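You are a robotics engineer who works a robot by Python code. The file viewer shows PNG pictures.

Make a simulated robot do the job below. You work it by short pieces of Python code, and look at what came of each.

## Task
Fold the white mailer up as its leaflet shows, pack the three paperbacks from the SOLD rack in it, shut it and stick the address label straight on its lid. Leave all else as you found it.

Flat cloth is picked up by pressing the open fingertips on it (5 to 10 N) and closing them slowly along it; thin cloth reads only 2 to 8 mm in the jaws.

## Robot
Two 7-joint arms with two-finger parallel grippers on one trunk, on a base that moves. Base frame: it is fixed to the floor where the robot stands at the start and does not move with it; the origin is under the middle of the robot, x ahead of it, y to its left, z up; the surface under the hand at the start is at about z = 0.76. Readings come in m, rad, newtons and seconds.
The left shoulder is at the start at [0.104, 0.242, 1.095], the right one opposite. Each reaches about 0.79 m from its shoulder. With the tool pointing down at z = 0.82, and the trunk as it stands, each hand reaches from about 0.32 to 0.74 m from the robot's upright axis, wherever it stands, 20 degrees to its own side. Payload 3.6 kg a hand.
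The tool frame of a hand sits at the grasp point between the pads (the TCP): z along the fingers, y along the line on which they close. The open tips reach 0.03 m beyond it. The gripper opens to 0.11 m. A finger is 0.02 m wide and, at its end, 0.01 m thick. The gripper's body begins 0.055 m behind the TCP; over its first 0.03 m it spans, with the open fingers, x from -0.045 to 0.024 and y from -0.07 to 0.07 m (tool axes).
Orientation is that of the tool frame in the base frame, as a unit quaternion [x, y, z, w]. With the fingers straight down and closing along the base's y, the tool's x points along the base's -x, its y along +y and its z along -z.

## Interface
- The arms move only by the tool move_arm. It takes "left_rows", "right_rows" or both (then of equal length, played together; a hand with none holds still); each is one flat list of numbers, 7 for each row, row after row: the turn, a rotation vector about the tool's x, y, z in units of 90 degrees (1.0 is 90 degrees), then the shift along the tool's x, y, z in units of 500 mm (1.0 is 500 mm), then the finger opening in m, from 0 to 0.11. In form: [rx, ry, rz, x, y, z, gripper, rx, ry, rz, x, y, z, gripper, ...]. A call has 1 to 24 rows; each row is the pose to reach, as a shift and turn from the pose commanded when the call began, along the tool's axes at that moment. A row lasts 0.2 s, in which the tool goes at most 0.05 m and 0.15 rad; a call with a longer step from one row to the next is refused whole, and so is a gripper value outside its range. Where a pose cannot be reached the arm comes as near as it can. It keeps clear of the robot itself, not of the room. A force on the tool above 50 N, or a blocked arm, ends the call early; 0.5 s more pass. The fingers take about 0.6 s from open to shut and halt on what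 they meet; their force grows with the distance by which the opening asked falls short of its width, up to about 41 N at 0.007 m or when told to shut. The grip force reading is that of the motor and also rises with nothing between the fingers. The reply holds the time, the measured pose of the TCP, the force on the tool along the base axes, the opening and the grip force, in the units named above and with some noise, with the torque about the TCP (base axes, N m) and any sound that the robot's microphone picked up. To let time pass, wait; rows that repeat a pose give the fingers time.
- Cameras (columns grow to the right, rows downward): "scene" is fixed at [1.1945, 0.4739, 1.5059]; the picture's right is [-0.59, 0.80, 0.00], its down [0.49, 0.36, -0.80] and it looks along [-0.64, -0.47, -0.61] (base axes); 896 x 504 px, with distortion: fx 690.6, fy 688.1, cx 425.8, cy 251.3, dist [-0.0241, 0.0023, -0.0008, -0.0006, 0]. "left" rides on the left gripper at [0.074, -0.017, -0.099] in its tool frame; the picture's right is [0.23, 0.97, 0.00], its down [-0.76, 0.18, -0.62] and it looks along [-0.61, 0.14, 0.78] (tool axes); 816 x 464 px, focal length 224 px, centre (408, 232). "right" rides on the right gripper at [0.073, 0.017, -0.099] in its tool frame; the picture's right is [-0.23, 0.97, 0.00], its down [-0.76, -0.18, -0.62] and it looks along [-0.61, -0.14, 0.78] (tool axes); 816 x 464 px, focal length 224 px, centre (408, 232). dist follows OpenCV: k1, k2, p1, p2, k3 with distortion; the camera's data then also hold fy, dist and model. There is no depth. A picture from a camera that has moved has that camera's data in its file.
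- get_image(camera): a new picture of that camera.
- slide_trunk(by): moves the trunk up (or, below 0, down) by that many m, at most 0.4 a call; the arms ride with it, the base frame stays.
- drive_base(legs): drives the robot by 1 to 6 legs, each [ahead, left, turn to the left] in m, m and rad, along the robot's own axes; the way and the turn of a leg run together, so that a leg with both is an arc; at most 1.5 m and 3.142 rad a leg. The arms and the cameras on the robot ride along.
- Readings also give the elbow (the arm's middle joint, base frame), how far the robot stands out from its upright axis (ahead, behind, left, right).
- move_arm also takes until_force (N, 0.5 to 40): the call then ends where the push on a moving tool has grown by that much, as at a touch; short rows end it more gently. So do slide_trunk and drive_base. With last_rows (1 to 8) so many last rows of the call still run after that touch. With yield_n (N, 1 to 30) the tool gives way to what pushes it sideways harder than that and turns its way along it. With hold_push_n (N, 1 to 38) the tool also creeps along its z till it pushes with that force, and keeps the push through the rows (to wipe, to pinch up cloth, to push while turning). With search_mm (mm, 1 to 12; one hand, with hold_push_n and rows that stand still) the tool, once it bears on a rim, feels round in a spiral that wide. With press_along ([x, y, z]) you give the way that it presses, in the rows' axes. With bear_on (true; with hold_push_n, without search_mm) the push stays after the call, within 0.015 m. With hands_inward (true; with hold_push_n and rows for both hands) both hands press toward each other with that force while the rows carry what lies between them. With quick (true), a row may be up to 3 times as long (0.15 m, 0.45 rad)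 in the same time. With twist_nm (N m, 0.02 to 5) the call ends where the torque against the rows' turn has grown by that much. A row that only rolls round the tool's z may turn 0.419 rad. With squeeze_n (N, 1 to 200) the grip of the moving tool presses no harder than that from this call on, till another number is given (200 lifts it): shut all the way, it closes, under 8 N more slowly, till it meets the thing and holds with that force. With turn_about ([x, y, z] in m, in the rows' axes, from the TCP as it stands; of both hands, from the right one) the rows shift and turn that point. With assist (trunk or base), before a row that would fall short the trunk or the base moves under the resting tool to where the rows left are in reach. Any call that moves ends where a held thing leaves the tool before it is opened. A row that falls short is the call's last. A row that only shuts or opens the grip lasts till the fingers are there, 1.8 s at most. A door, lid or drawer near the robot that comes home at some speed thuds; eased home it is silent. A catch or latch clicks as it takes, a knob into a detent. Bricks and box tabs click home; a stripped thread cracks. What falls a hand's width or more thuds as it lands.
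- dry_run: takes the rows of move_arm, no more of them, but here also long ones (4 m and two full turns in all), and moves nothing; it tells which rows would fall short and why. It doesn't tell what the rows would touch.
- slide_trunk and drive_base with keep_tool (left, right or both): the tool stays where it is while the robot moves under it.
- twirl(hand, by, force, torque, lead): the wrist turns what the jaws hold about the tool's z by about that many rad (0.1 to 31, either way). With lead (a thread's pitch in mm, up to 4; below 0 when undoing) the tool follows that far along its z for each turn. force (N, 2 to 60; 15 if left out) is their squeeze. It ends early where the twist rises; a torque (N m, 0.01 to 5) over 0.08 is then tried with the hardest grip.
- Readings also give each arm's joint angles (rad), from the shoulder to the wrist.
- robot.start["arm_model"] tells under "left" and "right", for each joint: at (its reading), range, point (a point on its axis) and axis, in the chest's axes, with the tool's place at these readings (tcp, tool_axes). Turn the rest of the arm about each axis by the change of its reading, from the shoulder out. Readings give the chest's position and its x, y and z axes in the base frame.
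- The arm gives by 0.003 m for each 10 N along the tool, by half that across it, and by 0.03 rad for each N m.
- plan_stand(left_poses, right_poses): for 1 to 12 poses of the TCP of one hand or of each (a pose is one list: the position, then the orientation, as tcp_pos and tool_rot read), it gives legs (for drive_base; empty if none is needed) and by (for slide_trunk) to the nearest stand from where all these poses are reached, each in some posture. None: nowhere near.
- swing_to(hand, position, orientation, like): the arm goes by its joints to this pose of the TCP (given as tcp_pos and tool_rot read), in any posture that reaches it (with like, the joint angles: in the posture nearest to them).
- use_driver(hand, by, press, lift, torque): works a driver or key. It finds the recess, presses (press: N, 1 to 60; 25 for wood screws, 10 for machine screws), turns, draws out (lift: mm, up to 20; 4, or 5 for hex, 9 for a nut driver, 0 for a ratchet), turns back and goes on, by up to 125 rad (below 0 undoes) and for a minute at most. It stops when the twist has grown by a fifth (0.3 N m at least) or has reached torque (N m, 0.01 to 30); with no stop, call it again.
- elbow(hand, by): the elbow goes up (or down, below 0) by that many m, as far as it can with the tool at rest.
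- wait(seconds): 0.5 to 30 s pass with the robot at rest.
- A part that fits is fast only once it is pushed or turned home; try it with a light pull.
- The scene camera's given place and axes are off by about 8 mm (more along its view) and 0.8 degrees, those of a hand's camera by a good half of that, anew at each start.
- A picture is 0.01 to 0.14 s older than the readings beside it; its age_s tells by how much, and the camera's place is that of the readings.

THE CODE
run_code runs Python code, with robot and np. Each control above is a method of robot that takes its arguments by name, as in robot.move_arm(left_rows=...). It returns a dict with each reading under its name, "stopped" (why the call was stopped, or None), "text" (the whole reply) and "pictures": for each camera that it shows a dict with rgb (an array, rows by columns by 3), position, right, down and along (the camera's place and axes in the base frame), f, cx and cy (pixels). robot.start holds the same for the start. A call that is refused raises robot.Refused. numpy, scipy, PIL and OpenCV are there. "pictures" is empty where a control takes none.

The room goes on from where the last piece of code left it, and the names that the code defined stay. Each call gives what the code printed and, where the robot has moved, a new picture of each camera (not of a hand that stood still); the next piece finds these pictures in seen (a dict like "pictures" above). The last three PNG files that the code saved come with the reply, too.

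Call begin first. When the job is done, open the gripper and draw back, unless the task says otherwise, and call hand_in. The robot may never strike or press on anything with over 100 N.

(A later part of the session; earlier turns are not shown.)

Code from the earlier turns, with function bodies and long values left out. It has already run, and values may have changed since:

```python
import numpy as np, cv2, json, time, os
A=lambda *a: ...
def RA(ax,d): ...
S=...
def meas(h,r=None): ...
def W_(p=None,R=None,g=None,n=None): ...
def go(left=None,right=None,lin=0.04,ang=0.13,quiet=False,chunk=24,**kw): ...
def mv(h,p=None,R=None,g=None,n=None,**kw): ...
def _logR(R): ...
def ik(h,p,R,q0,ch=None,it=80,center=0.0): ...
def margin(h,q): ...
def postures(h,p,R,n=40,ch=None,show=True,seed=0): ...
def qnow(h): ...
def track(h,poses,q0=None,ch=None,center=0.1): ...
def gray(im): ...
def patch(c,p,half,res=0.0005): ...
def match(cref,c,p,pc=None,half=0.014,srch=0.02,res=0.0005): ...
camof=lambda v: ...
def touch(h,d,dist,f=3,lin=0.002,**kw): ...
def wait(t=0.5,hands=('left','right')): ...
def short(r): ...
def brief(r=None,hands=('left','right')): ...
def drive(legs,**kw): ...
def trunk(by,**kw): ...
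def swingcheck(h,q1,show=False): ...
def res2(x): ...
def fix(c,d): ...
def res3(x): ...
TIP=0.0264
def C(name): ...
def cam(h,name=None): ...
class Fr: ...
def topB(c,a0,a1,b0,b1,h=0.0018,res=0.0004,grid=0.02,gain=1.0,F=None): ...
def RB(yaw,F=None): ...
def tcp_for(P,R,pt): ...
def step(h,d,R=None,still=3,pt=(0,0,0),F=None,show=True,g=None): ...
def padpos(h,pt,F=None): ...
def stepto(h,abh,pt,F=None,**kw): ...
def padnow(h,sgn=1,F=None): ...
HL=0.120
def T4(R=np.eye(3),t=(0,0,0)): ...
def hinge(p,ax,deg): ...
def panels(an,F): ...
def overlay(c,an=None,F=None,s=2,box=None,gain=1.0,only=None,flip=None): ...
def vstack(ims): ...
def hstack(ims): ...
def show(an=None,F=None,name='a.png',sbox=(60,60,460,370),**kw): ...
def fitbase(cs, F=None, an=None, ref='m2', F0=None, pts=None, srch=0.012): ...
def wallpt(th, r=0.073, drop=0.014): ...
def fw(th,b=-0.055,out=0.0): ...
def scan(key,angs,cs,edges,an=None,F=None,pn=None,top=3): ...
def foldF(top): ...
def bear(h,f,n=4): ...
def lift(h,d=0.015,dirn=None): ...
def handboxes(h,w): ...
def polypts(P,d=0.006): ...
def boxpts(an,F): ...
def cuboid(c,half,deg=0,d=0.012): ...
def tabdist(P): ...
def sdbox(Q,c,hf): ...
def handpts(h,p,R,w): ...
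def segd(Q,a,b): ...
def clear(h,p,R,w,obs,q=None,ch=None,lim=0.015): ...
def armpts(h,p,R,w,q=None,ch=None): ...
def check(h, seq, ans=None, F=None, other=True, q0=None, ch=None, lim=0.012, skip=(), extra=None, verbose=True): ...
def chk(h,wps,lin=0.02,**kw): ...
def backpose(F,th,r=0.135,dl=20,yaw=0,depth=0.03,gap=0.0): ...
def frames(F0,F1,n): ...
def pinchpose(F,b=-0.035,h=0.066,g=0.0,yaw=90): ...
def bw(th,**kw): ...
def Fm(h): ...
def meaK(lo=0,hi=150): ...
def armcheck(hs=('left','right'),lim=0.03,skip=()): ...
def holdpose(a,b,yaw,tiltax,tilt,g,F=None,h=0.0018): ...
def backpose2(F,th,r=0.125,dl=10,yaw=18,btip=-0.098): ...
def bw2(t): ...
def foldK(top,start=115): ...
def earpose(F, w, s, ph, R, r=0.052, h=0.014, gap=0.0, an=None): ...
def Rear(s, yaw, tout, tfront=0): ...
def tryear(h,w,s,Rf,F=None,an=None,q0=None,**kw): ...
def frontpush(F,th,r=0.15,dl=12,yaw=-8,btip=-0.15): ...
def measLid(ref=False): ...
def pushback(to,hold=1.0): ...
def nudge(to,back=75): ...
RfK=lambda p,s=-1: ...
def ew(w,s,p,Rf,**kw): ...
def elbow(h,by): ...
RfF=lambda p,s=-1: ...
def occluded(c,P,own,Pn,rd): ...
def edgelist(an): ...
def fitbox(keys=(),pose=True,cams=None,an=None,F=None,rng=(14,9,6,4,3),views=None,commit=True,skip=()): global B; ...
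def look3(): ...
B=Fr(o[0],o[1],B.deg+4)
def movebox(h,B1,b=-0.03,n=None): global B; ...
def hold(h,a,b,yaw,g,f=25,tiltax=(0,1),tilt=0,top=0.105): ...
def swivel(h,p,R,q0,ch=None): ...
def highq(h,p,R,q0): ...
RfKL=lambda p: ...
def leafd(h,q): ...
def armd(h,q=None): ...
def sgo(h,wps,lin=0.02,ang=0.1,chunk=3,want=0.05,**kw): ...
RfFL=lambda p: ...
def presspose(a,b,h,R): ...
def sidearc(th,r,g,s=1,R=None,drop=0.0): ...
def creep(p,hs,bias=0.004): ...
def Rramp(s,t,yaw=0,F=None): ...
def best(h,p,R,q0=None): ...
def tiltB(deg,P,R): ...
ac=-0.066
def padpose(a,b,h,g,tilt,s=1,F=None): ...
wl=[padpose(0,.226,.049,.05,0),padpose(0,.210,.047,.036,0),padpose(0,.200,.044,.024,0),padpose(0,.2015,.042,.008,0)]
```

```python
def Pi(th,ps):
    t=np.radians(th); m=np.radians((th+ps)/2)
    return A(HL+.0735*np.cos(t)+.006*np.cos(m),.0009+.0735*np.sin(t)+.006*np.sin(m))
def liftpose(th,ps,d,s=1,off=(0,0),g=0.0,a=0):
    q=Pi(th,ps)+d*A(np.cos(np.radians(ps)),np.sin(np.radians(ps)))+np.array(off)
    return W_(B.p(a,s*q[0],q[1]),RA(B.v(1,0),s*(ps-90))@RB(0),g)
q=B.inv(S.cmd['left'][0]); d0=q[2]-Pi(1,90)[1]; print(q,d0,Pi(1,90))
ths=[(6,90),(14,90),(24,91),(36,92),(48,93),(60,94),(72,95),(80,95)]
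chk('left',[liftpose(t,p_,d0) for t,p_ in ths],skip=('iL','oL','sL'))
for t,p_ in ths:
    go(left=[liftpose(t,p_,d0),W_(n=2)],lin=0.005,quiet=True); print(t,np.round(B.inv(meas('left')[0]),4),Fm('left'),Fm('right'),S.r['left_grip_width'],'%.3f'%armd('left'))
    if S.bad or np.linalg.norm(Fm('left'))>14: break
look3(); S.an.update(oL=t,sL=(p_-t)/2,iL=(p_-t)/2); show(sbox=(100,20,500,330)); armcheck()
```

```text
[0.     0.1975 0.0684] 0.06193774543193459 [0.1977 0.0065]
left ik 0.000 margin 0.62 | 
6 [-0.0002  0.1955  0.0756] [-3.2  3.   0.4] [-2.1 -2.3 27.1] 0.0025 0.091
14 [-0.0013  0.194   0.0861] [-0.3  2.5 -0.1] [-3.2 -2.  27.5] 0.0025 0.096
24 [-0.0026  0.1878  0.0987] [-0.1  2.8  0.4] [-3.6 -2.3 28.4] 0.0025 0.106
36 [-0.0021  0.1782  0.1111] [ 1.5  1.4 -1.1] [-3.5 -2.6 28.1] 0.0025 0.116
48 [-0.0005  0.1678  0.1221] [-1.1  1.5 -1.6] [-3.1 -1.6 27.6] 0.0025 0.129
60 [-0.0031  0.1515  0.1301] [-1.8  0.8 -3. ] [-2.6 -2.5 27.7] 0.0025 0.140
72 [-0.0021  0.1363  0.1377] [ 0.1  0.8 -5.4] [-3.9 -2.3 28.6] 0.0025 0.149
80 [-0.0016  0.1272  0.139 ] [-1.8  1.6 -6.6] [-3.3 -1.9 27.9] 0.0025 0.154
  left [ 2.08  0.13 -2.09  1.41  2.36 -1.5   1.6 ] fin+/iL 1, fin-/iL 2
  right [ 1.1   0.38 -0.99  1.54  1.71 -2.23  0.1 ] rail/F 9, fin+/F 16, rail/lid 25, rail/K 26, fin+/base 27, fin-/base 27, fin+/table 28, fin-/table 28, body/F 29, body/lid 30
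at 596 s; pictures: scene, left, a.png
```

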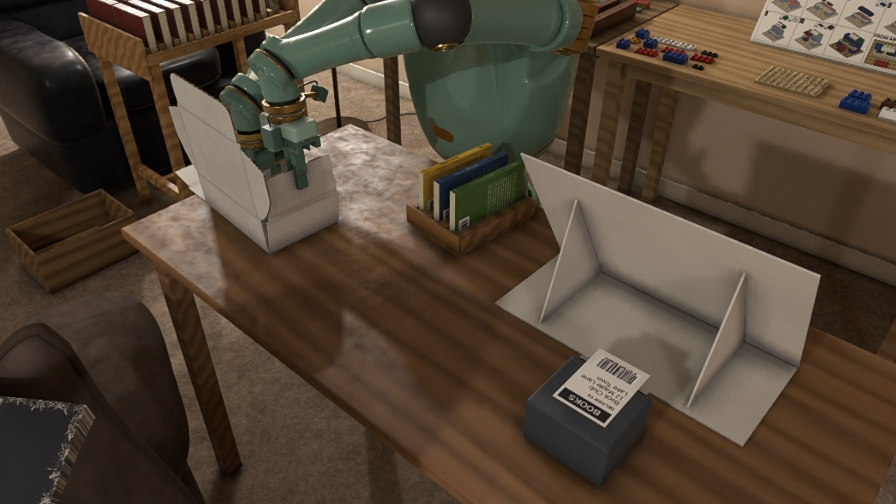

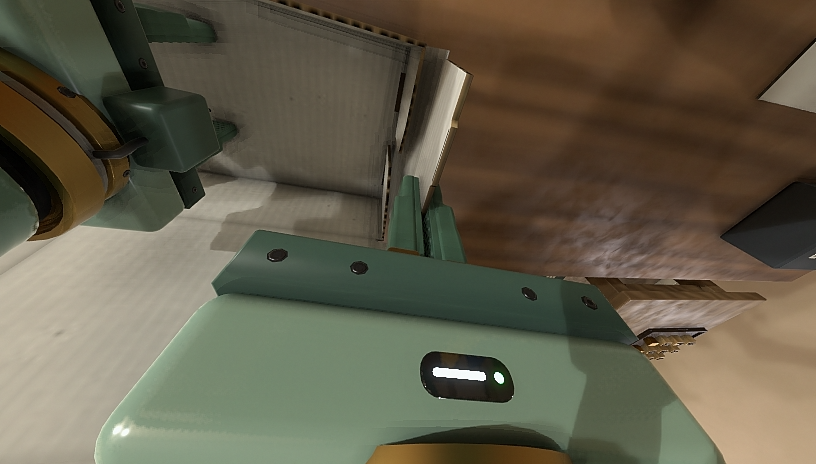

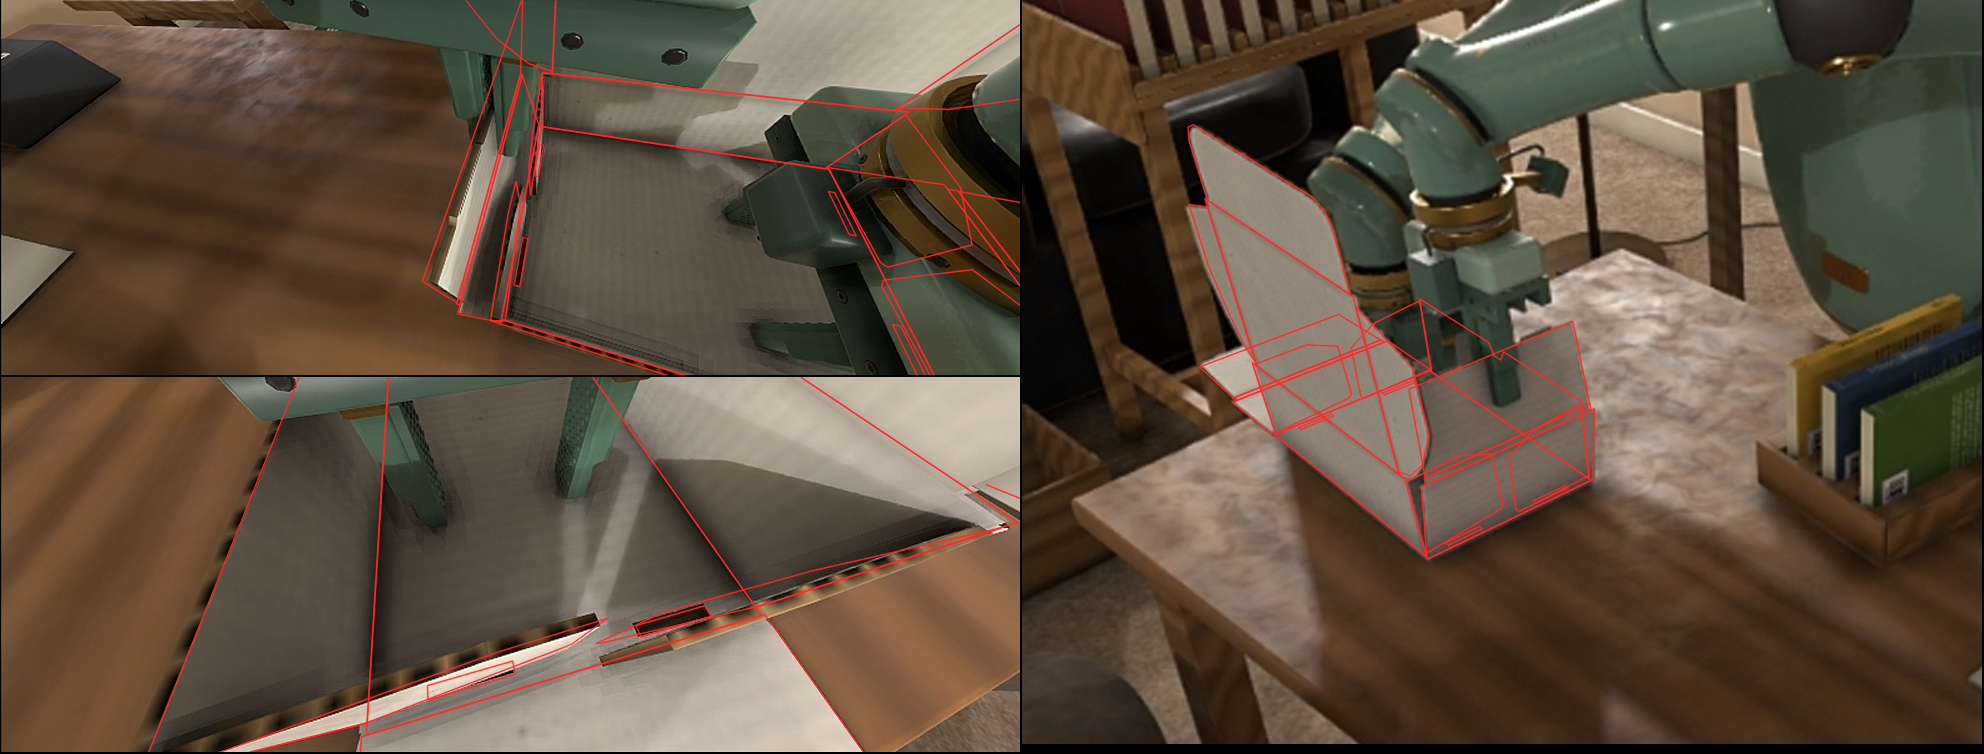

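```python
for t,p_ in ((86,95),(90,95)):
    go(left=[liftpose(t,p_,d0,off=(0,-.001)),W_(n=3)],lin=0.004,quiet=True); print(t,np.round(B.inv(meas('left')[0]),4),Fm('left'),Fm('right'))
    if np.linalg.norm(Fm('left'))>12: break
go(left=[W_(None,None,0.02,3)],squeeze_n=200,quiet=True)
go(left=[padpose(0,.15,.112,.04,0),padpose(0,.19,.11,.06,0),W_(n=2)],lin=0.01); print(Fm('left'))
go(left=[padpose(0,.20,.165,.06,0)],lin=0.015)
look3(); S.an.update(oL=58,sL=12,iL=12); fitbox(('F','K','iL','oL','eFL','eKL'),pose=False); show(sbox=(100,20,500,330)); armcheck()
```

```text
86 [-0.0012  0.1187  0.1392] [-3.8  2.  -5. ] [-1.8 -1.7 27.3]
90 [0.     0.1138 0.1393] [-2.1  3.6 -7.5] [-2.2 -2.3 28.1]
L p [ 0.5114 -0.3111  0.9017] z [ 0.    0.01 -1.  ] y [0.18 0.98 0.01] F [0.2, -0.5, -0.8] w 0.0594 gf 0.2
[ 0.1  0.4 -0. ]
L p [ 0.5125 -0.3022  0.9567] z [ 0.    0.01 -1.  ] y [0.18 0.98 0.01] F [-0.3, -0.5, -0.5] w 0.0594 gf 0.1
fit (0.4843 -0.4675 -10.3) {'F': 90.5, 'K': 85.5, 'iL': 15.8, 'oL': 61.7, 'eFL': 91.1, 'eKL': 93.6} n 547 med 0.43
  left [ 2.17  0.32 -2.03  1.54  2.41 -1.52  1.55] 
  right [ 1.1   0.38 -0.99  1.54  1.71 -2.23  0.1 ] rail/F 9, fin+/F 15, rail/lid 25, rail/K 26, fin+/base 27, fin-/base 28, fin+/table 28, fin-/table 28, body/F 29
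at 605 s; pictures: scene, left, a.png
```

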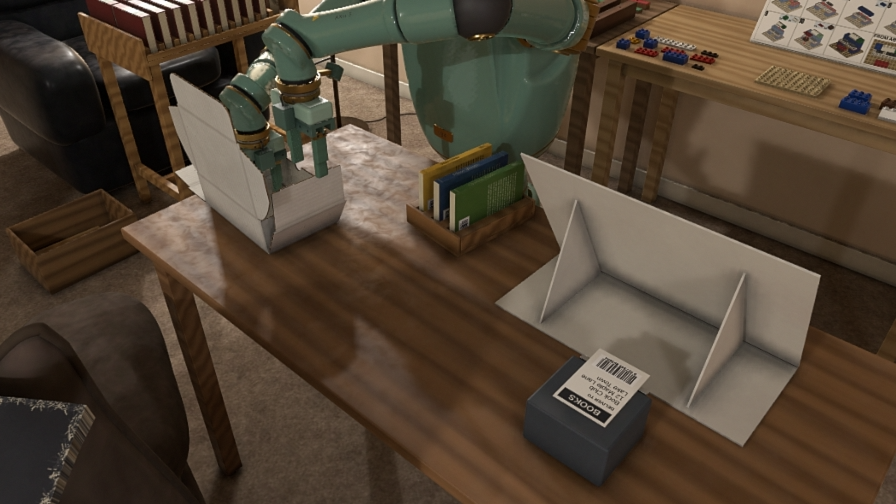

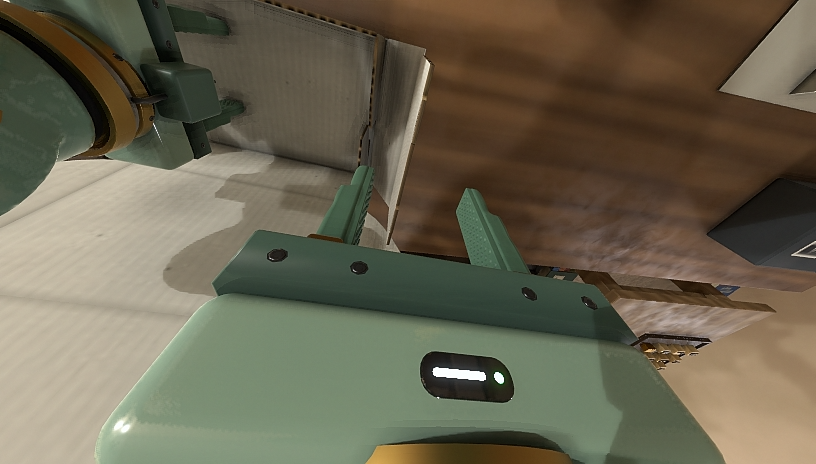

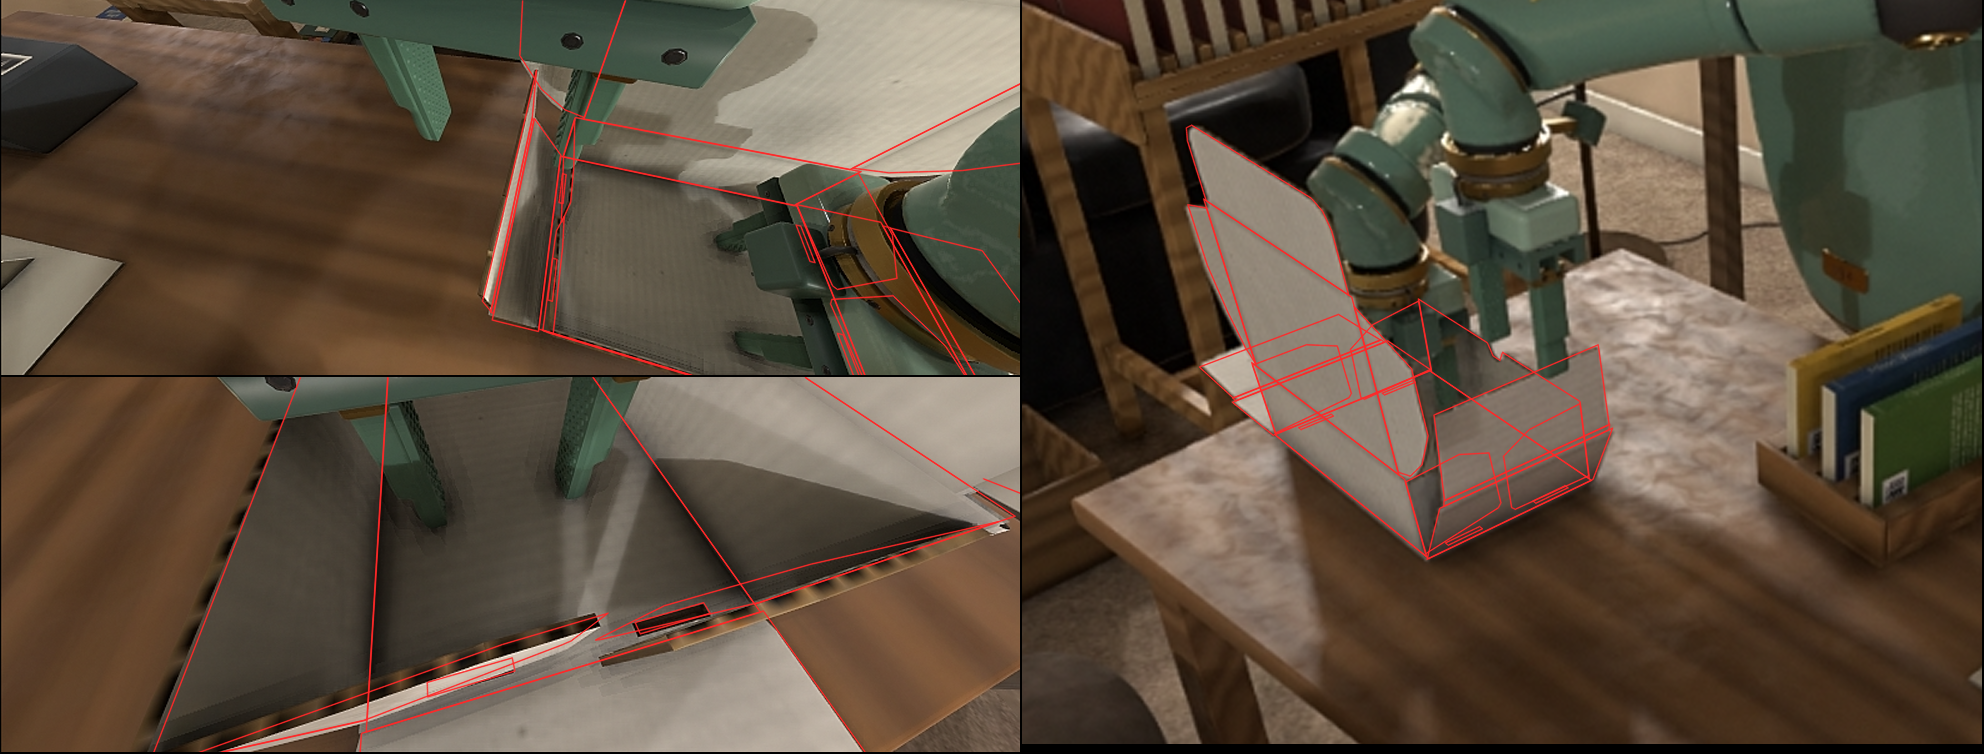

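```python
def cornerpose(b,h,g,tilt,s=1,inner=True,a=0):
    R=RA(B.v(1,0),-s*tilt)@RB(0)
    return W_(tcp_for(B.p(a,s*b,h),R,A(0,-s*(g/2+(0.0095 if inner else 0)),TIP)),R,g)
def rollpose(ps,rho,g=None,tilt=8,s=1,outer=None,a=0,th=90):
    t=np.radians(ps); q=Pi(th,ps)+rho*A(np.cos(t),np.sin(t))+0.001*A(np.sin(t),-np.cos(t))
    if outer is not None: g=(outer-q[0])/np.cos(np.radians(tilt))
    return cornerpose(q[0],q[1],g,tilt,s,ps<180-tilt,a)
def runw(h,wl,lim=14,lin=0.006,n=2,tag=None,**kw):
    o='left' if h=='right' else 'right'
    for i,w in enumerate(wl):
        go(**{h:[w,W_(n=n)]},lin=lin,quiet=True,**kw)
        snd=[l for l in S.r['text'].split('\n') if 'sound' in l.lower() or 'click' in l.lower()]
        print(tag[i] if tag else i,padnow(h,-1).round(4),padnow(h,1).round(4),Fm(h),Fm(o),'%.3f'%armd(h),*snd)
        if S.bad or np.linalg.norm(Fm(h))>lim: print('halt'); return False
    return True
w0=[cornerpose(.18,.168,.066,8),cornerpose(.18,.118,.066,8)]
w1=[cornerpose(.15,.118,.066,8),cornerpose(.125,.122,.066,8)]+[rollpose(ps,.05,.066) for ps in (105,120,135,150,163)]
chk('left',w0+w1,skip=('iL','oL','sL'))
sgo('left',w0)
runw('left',w1)
look3(); S.an.update(oL=88,sL=37,iL=37); show(sbox=(100,20,500,330)); armcheck()
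```

```text
left ik 0.000 margin 0.54 | upper/leaf 6@6, fore/leaf 11@6
arm clearance 111 86
L p [ 0.5226 -0.2463  0.9029] z [-0.02 -0.13 -0.99] y [ 0.18  0.98 -0.13] F [-0.3, 0.4, -0.3] w 0.0655 gf 0.1
0 [-0.001   0.159   0.1171] [-0.0009  0.2239  0.1086] [0.3 0.1 0.2] [-1.2 -2.6 27.5] 0.094
1 [0.0003 0.1325 0.1205] [0.0003 0.1975 0.1123] [-0.   0.3 -0. ] [-0.8 -2.8 28. ] 0.103
2 [-0.0018  0.1153  0.1284] [-0.0018  0.1801  0.1202] [-0.5  0.8 -0.4] [-1.2 -2.4 27.8] 0.112
3 [-0.0026  0.1016  0.1228] [-0.0024  0.1666  0.1144] [-0.5  0.5  1.1] [-0.8 -2.3 27.6] 0.113
4 [-0.002   0.0914  0.1156] [-0.0018  0.1564  0.1071] [0.4 0.  1.2] [-0.8 -2.2 27.5] 0.115
5 [-0.0004  0.0822  0.1053] [-0.0002  0.1472  0.0966] [-0.3  0.1  1.3] [-0.8 -2.2 27.5] 0.114
6 [-0.0004  0.0767  0.0936] [-0.0003  0.1416  0.0849] [0.8 0.1 1.6] [-0.9 -2.4 27.6] 0.113
  left [ 1.97  0.24 -1.99  1.47  2.22 -1.3   1.52] fin-/iL 23
  right [ 1.1   0.38 -0.99  1.54  1.71 -2.23  0.1 ] rail/F 9, fin+/F 15, rail/lid 25, rail/K 26, fin+/base 27, fin-/base 28, fin+/table 28, fin-/table 28, body/F 29
at 616 s; pictures: scene, left, a.png
```

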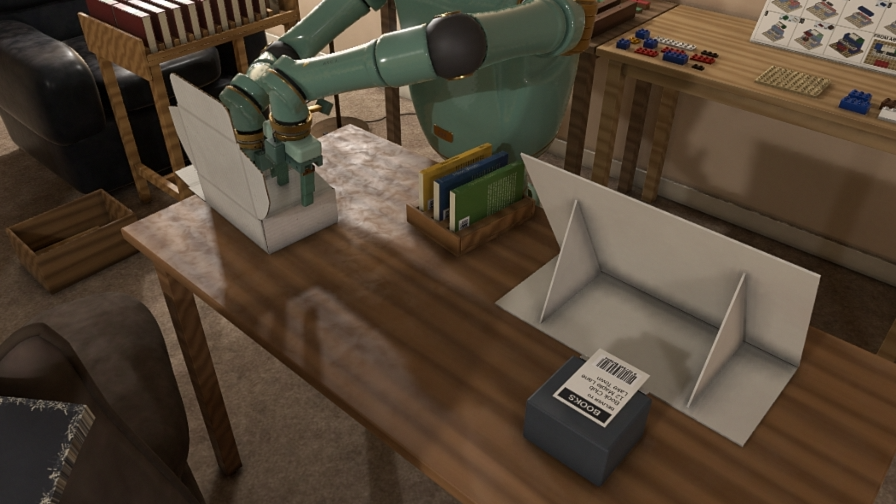

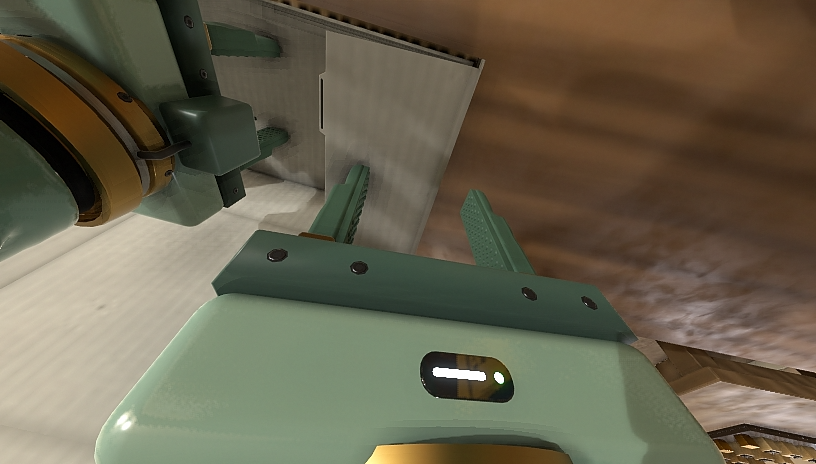

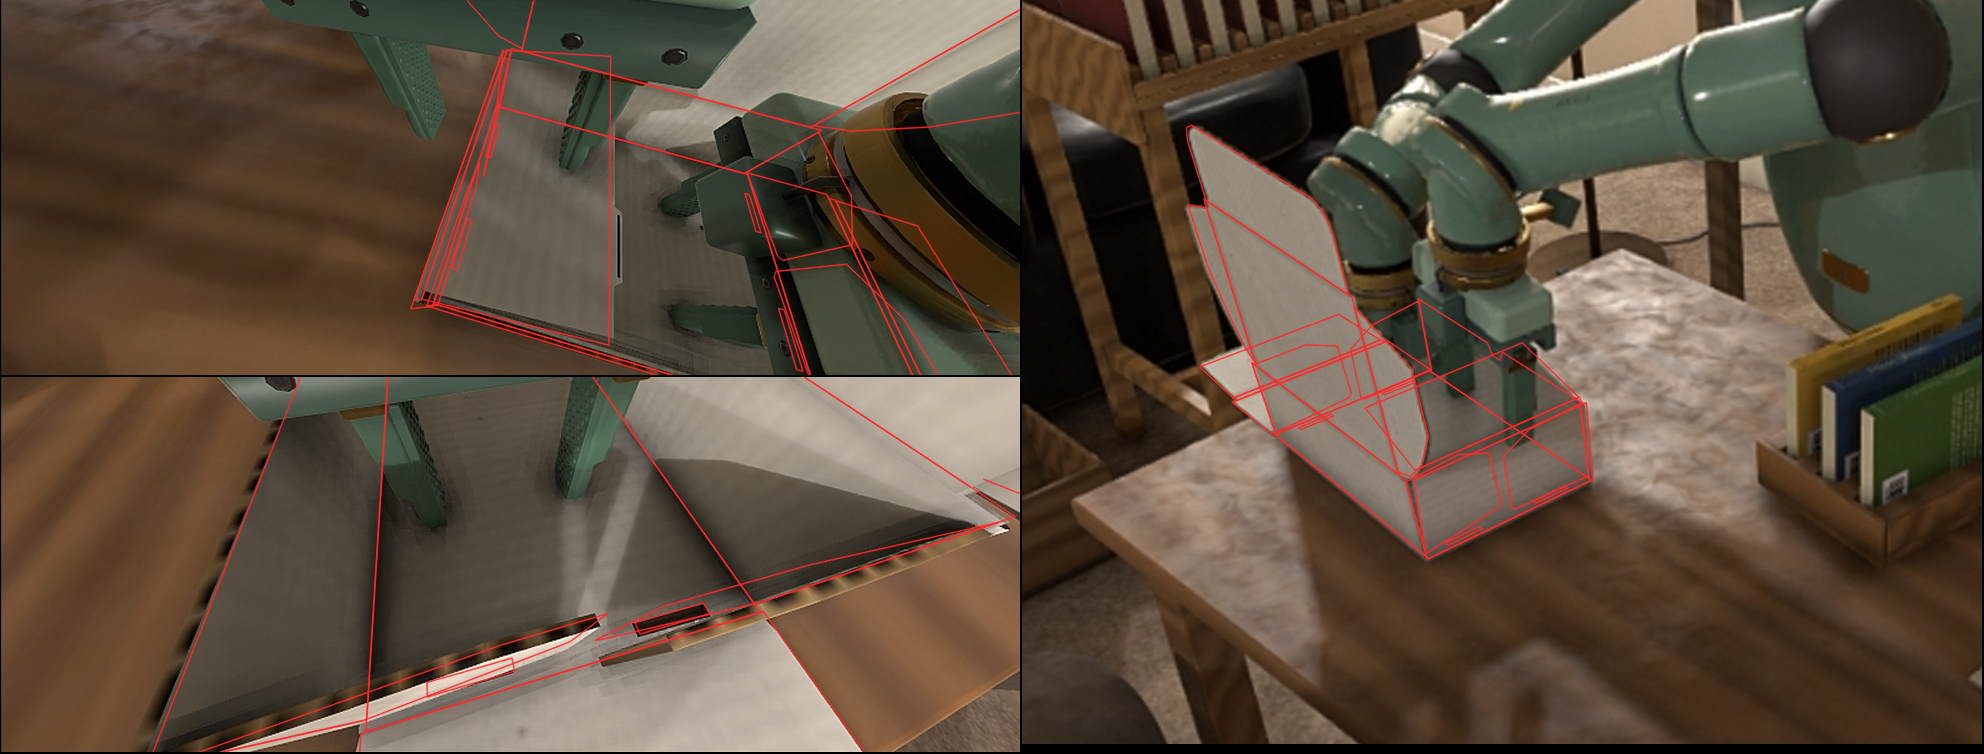

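```python
spec=[(178,.041,8,.138),(192,.041,7,.130),(206,.042,5,.1245),(220,.044,3,.1225),(234,.049,1.5,.122),(246,.055,0,.122),(254,.060,0,.122)]
w2=[rollpose(ps,rho,None,t,outer=o_) for ps,rho,t,o_ in spec]
print([round(w['g'],4) for w in w2])
chk('left',w2,skip=('iL','oL','sL','eFL','eKL'))
runw('left',w2,tag=[s[0] for s in spec])
look3(); S.an.update(oL=90,sL=82,iL=82); show(sbox=(100,20,500,330)); armcheck()
```

```text
[np.float64(0.0637), np.float64(0.0554), np.float64(0.048), np.float64(0.0423), np.float64(0.0373), np.float64(0.0312), np.float64(0.0254)]
left ik 0.000 margin 0.59 | 
178 [-0.0008  0.0734  0.0829] [-0.0009  0.1366  0.0744] [ 0.5 -0.8  2.5] [-0.7 -1.9 27.9] 0.110
192 [-0.0018  0.0729  0.0721] [-0.002   0.1283  0.0655] [ 0.6 -1.   2.1] [-0.7 -1.8 27.3] 0.113
206 [-0.0001  0.0767  0.0599] [-0.0002  0.1242  0.0561] [-0.1  0.7  2.4] [-1.  -2.8 27.5] 0.118
220 [-0.0016  0.0803  0.0504] [-0.0018  0.1235  0.0487] [-0.2  3.7  5.3] [-0.  -2.6 27.6] 0.124
L p [ 0.5026 -0.3638  0.8265] z [ 0.   -0.01 -1.  ] y [ 0.18  0.98 -0.01] F [-0.2, -1.4, 1.2] w 0.0404 gf 0.9
    stopped in row 4 (left hand): the held thing left the tool; the commanded pose is now the measured one
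234 [-0.0005  0.0848  0.0357] [-0.0005  0.1252  0.0353] [-0.3  2.9  1.3] [-0.7 -2.4 27.5] 0.125
halt
  left [ 1.9   0.11 -2.08  1.35  2.17 -1.3   1.55] fin+/oL 6, fin+/sL 6, fin+/eFL 10, fin+/iL 12, fin+/eKL 13, fin-/iL 24, fin-/eKL 27, fin-/sL 29, fore/tuck 40
  right [ 1.1   0.38 -0.99  1.54  1.71 -2.23  0.09] rail/F 9, fin+/F 16, rail/lid 25, rail/K 26, fin+/base 27, fin-/base 28, fin+/table 28, fin-/table 28, body/F 29
at 622 s; pictures: scene, left, a.png
```

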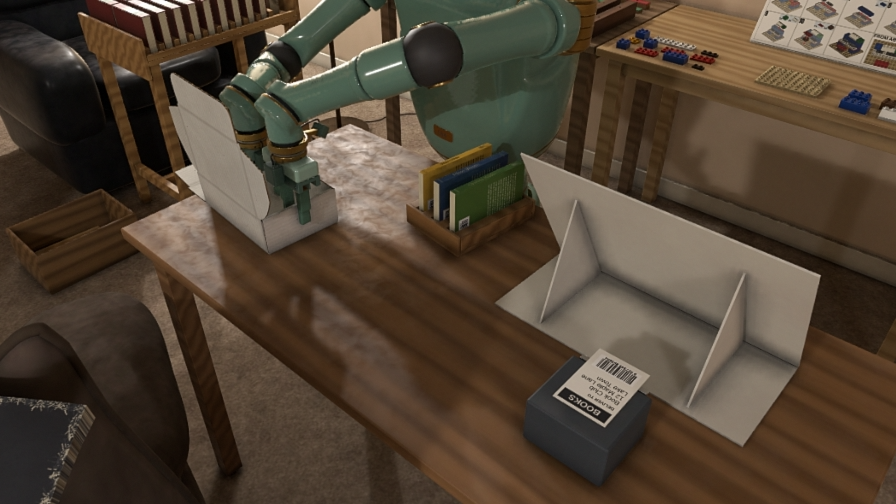

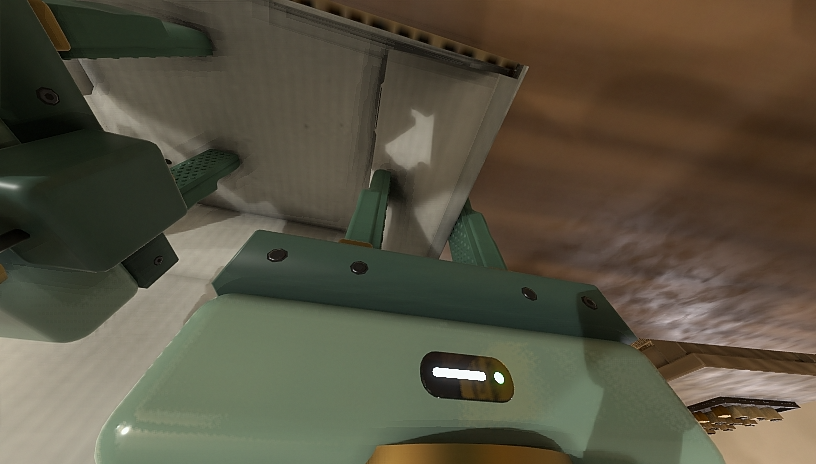

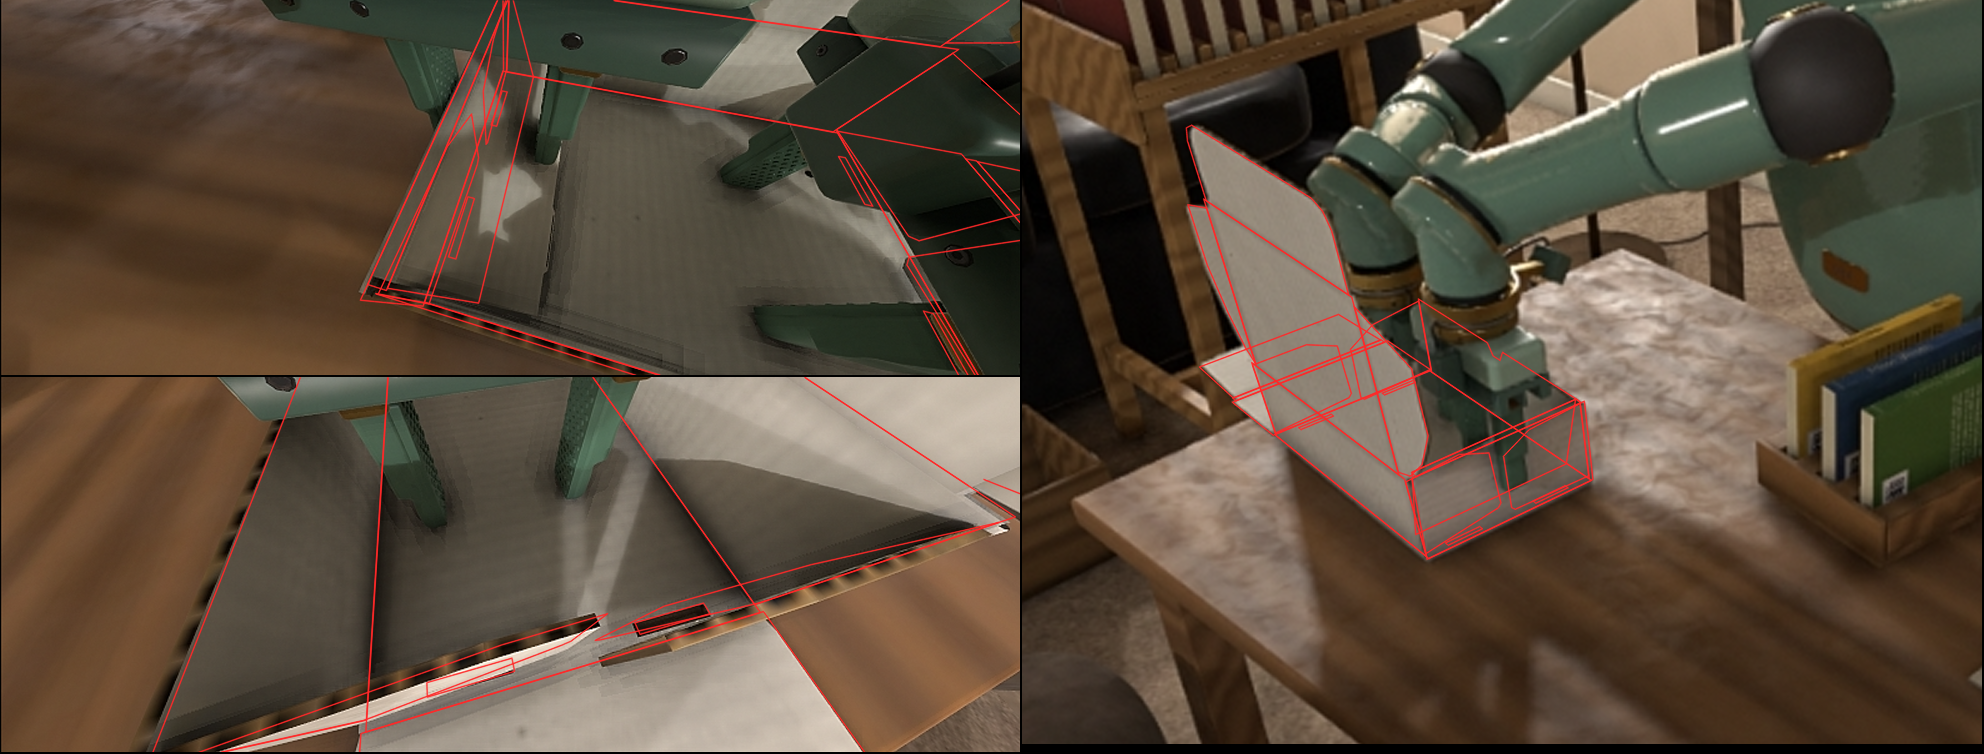

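```python
spec=[(244,.055,0,.123),(253,.061,0,.123),(260,.065,0,.123)]
w2=[rollpose(ps,rho,None,t,outer=o_) for ps,rho,t,o_ in spec]
ok=runw('left',w2,tag=[s[0] for s in spec])
if ok:
    ok=runw('left',[cornerpose(.1085,.010,.014,0,inner=False)],n=3)
if ok:
    go(left=[W_(B.p(0,.1168,.010+TIP),RB(0),0.0,2),W_(n=6)],squeeze_n=25); print(padnow('left',-1),padnow('left',1),Fm('left'))
look3(); S.an.update(oL=90,sL=90,iL=90); show(sbox=(100,20,500,330)); armcheck()
```

```text
L p [ 0.5037 -0.3628  0.8212] z [-0.01  0.   -1.  ] y [ 0.18  0.98 -0.  ] F [1.1, 1.8, -1.9] w 0.0337 gf 2.3
    stopped in row 3 (left hand): the held thing left the tool; the commanded pose is now the measured one
244 [0.     0.0896 0.0302] [0.0002 0.1233 0.0302] [ 0.8  2.  -1.9] [-1.2 -1.8 28.7] 0.124
halt
  left [ 1.88  0.1  -2.08  1.33  2.18 -1.32  1.53] fin+/oL 3, fin+/sL 3, fin+/eFL 8, fin+/iL 9, fin+/eKL 11, fin-/eKL 23, fin-/sL 24, fin-/iL 24, fin-/eFL 26, fore/tuck 37, fore/lid 39
  right [ 1.1   0.38 -0.99  1.54  1.71 -2.23  0.1 ] rail/F 9, fin+/F 16, rail/lid 25, rail/K 26, fin+/base 27, fin-/base 28, fin+/table 28, fin-/table 28, body/F 29
at 623 s; pictures: scene, left, a.png
```

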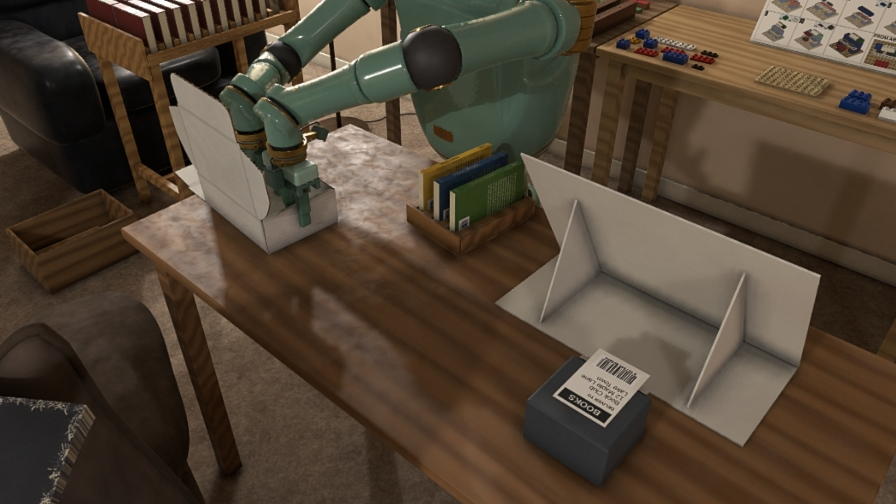

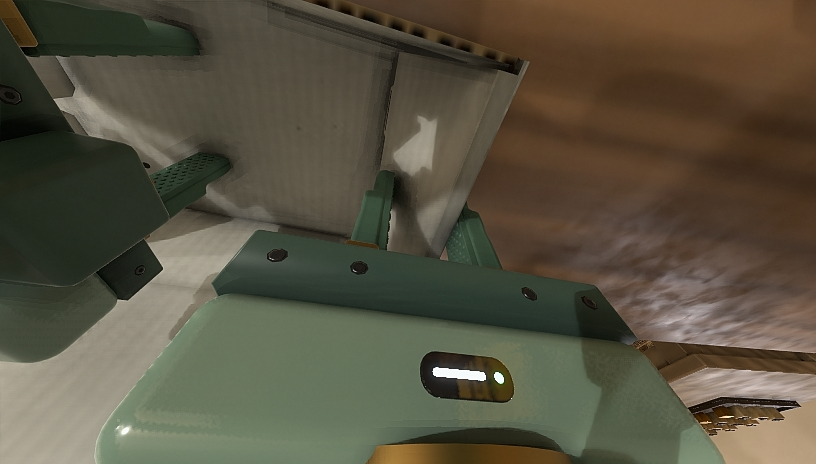

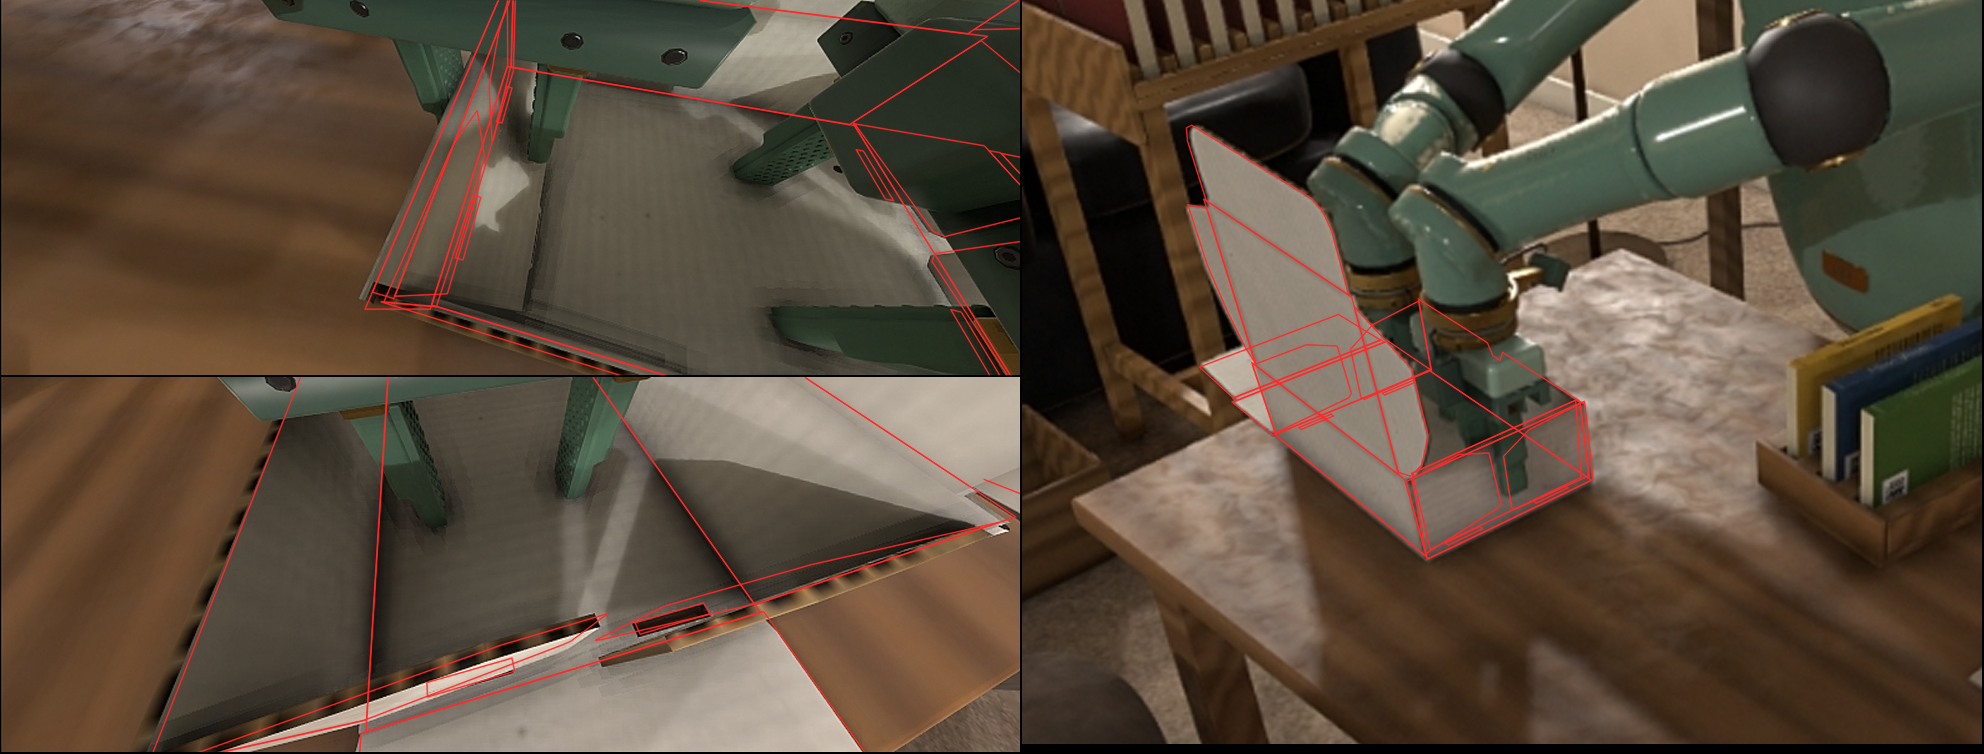

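```python
def runw(h,wl,lim=14,lin=0.006,n=2,tag=None,**kw):
    o='left' if h=='right' else 'right'
    for i,w in enumerate(wl):
        for k in range(5):
            import io,contextlib
            buf=io.StringIO()
            with contextlib.redirect_stdout(buf): go(**{h:[w,W_(n=n)]},lin=lin,quiet=True,**kw)
            snd=[l for l in S.r['text'].split('\n') if 'sound' in l.lower() or 'click' in l.lower()]
            if snd: print('   ',*snd)
            if S.bad and 'held thing left' in S.r['text'] and np.linalg.norm(Fm(h))<lim: continue
            if buf.getvalue(): print(buf.getvalue())
            break
        print(tag[i] if tag else i,padnow(h,-1).round(4),padnow(h,1).round(4),Fm(h),Fm(o),'gf',S.r[h+'_gripper_force'],'%.3f'%armd(h),k)
        if S.bad or np.linalg.norm(Fm(h))>lim: print('halt'); return False
    return True
ok=runw('left',w2[1:],tag=[s[0] for s in spec[1:]])
if ok:
    ok=runw('left',[cornerpose(.1085,.010,.014,0,inner=False)],n=3)
if ok:
    go(left=[W_(B.p(0,.1168,.010+TIP),RB(0),0.0,2),W_(n=6)],squeeze_n=25); print(padnow('left',-1),padnow('left',1),Fm('left'))
look3(); S.an.update(oL=90,sL=90,iL=90); show(sbox=(100,20,500,330)); armcheck()
```

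```text
253 [0.0004 0.0948 0.0195] [0.0004 0.123  0.0195] [-0.2 -1.8  5.4] [-0.5 -1.4 26.9] gf 2.7 0.120 1
260 [0.0006 0.1015 0.0201] [0.0006 0.1251 0.0197] [ 0.5 -2.3 17.8] [ 1.7 -1.4 27.7] gf 14.0 0.116 0
halt
  left [ 1.85  0.13 -2.08  1.34  2.14 -1.28  1.52] fin+/oL 6, fin+/sL 6, fin+/eFL 10, fin-/eKL 10, fin+/iL 12, fin-/sL 12, fin-/iL 12, fin+/eKL 13, fin-/eFL 14, fin-/oL 18, rail/sL 27, rail/oL 27, rail/iL 27, motor/oL 27, motor/sL 27, motor/iL 27, motor/eKL 29, fore/tuck 36, fore/lid 37, fore/dL 38
  right [ 1.1   0.38 -0.99  1.53  1.7  -2.22  0.09] rail/F 9, fin+/F 15, rail/lid 25, rail/K 27, fin+/base 27, fin-/base 28, fin+/table 28, fin-/table 29, body/F 29
at 626 s; pictures: scene, left, a.png
```

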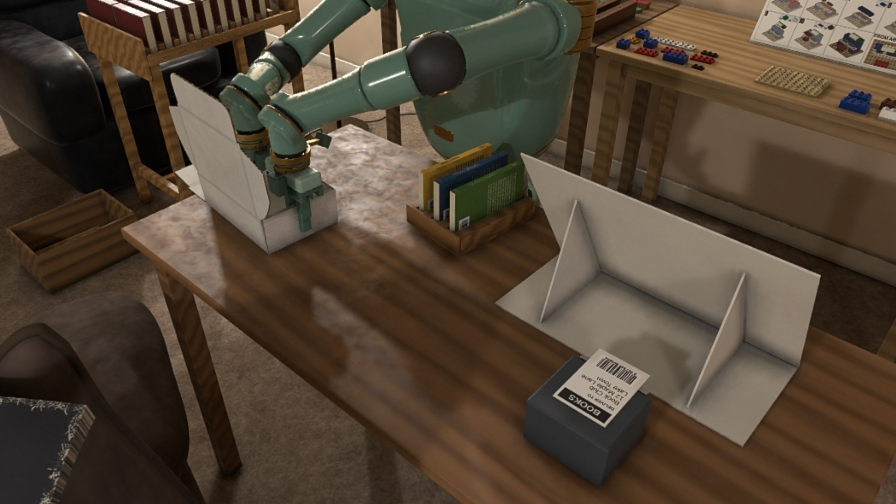

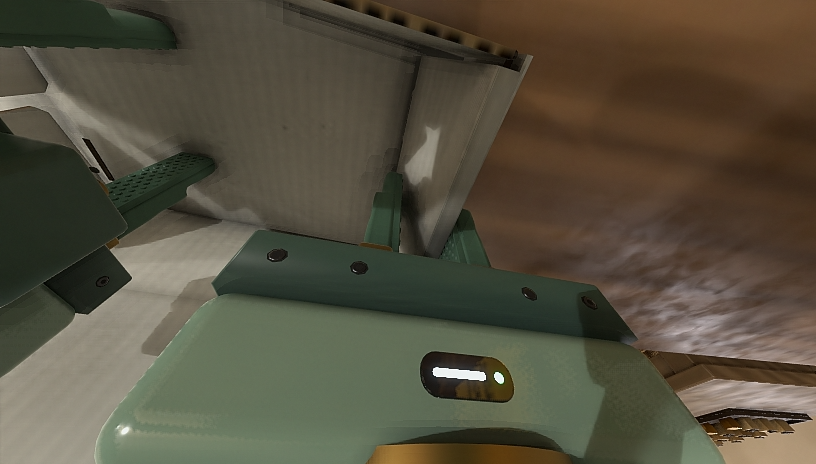

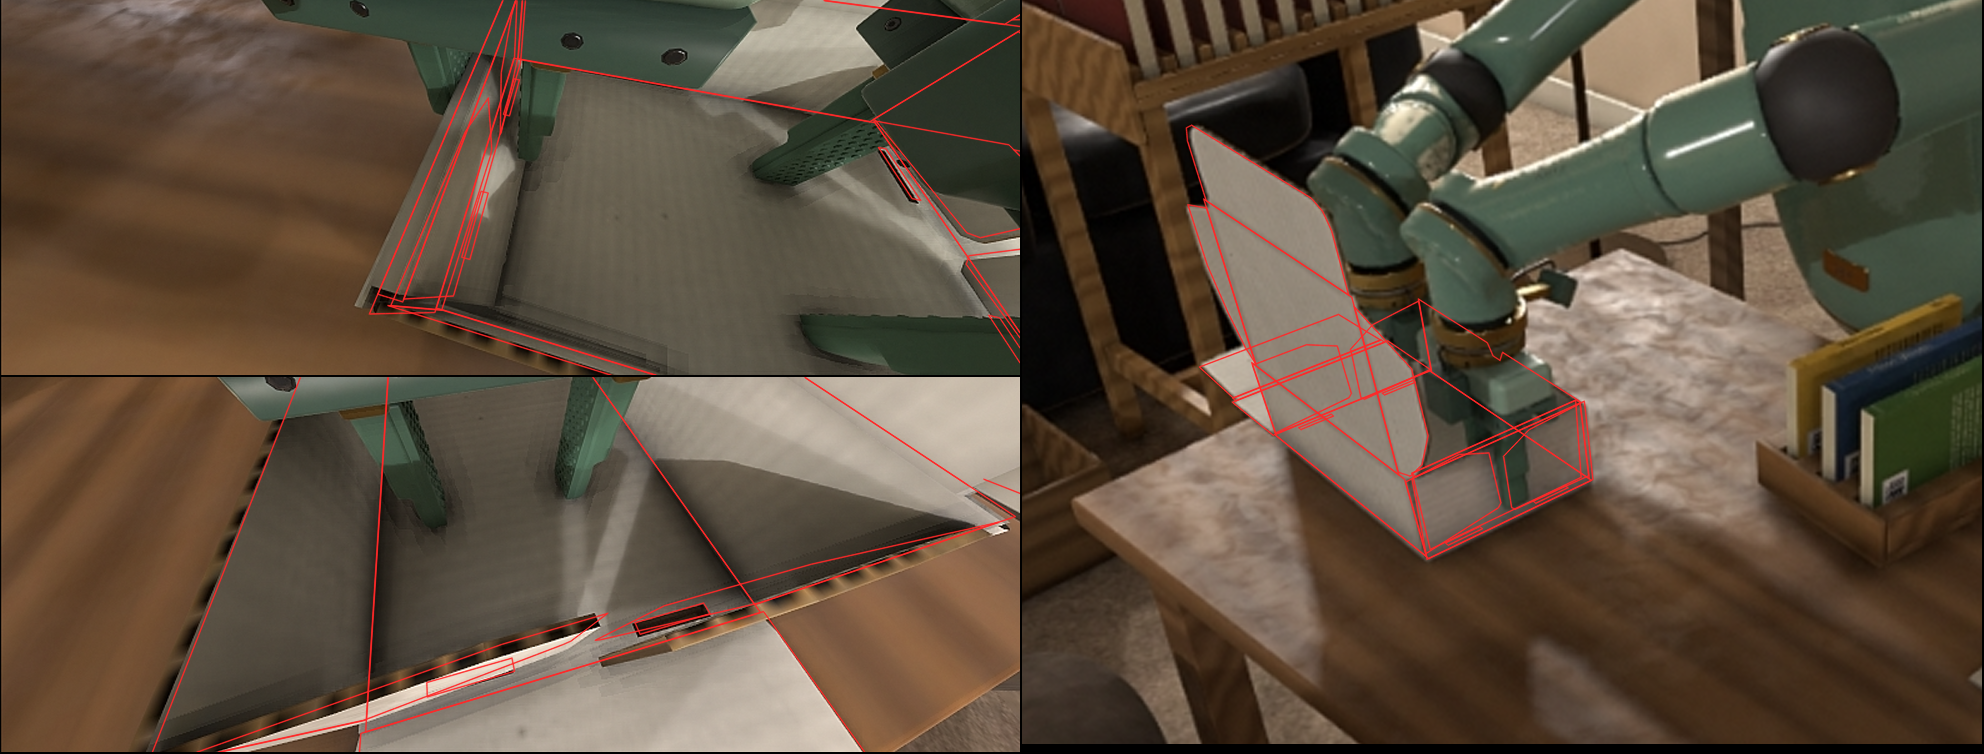

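```python
ok=runw('left',[cornerpose(.1005,.0205,.0215,0,inner=False)],lim=20)
for bi,g in ((.105,.0165),(.109,.012),(.113,.007)):
    if ok: ok=runw('left',[cornerpose(bi,.0205,g,0,inner=False)],n=3,lim=20,squeeze_n=200)
look3(); show(sbox=(100,20,500,330)); print(S.r['text'][-300:])
```

```text
0 [0.0005 0.1017 0.0201] [0.0005 0.1253 0.0197] [ 3.2 -1.6 -2.7] [-2.9 -2.7 28.6] gf 14.0 0.115 0
0 [-0.      0.1045  0.0213] [0.     0.1229 0.0213] [2.1 0.3 0.5] [-1.8 -2.6 27.8] gf 9.4 0.116 0
0 [-0.0002  0.1102  0.0194] [-0.0002  0.1231  0.0194] [0.8 7.1 2.8] [-0.8 -3.6 27.4] gf 3.7 0.115 1
0 [0.0002 0.1134 0.0206] [0.0002 0.1226 0.0206] [-0.5  9.6  5. ] [ 0.6 -3.6 27.1] gf 11.4 0.115 0
the tool's z of: [4.712, -1.745]
trunk travel left (down, up): [-0.234, 0.529]
robot x, y, heading: [-0.0303, -0.2732, -0.21]
stands out: [0.596, 0.315, 0.332, 0.41]
chest position: [0.042, -0.2879, 1.1205]
chest axes: [[0.9562, -0.2021, -0.2116], [0.2066, 0.9784, -0.001], [0.2073, -0.0428, 0.9774]]
at 631 s; pictures: scene, left, a.png
```

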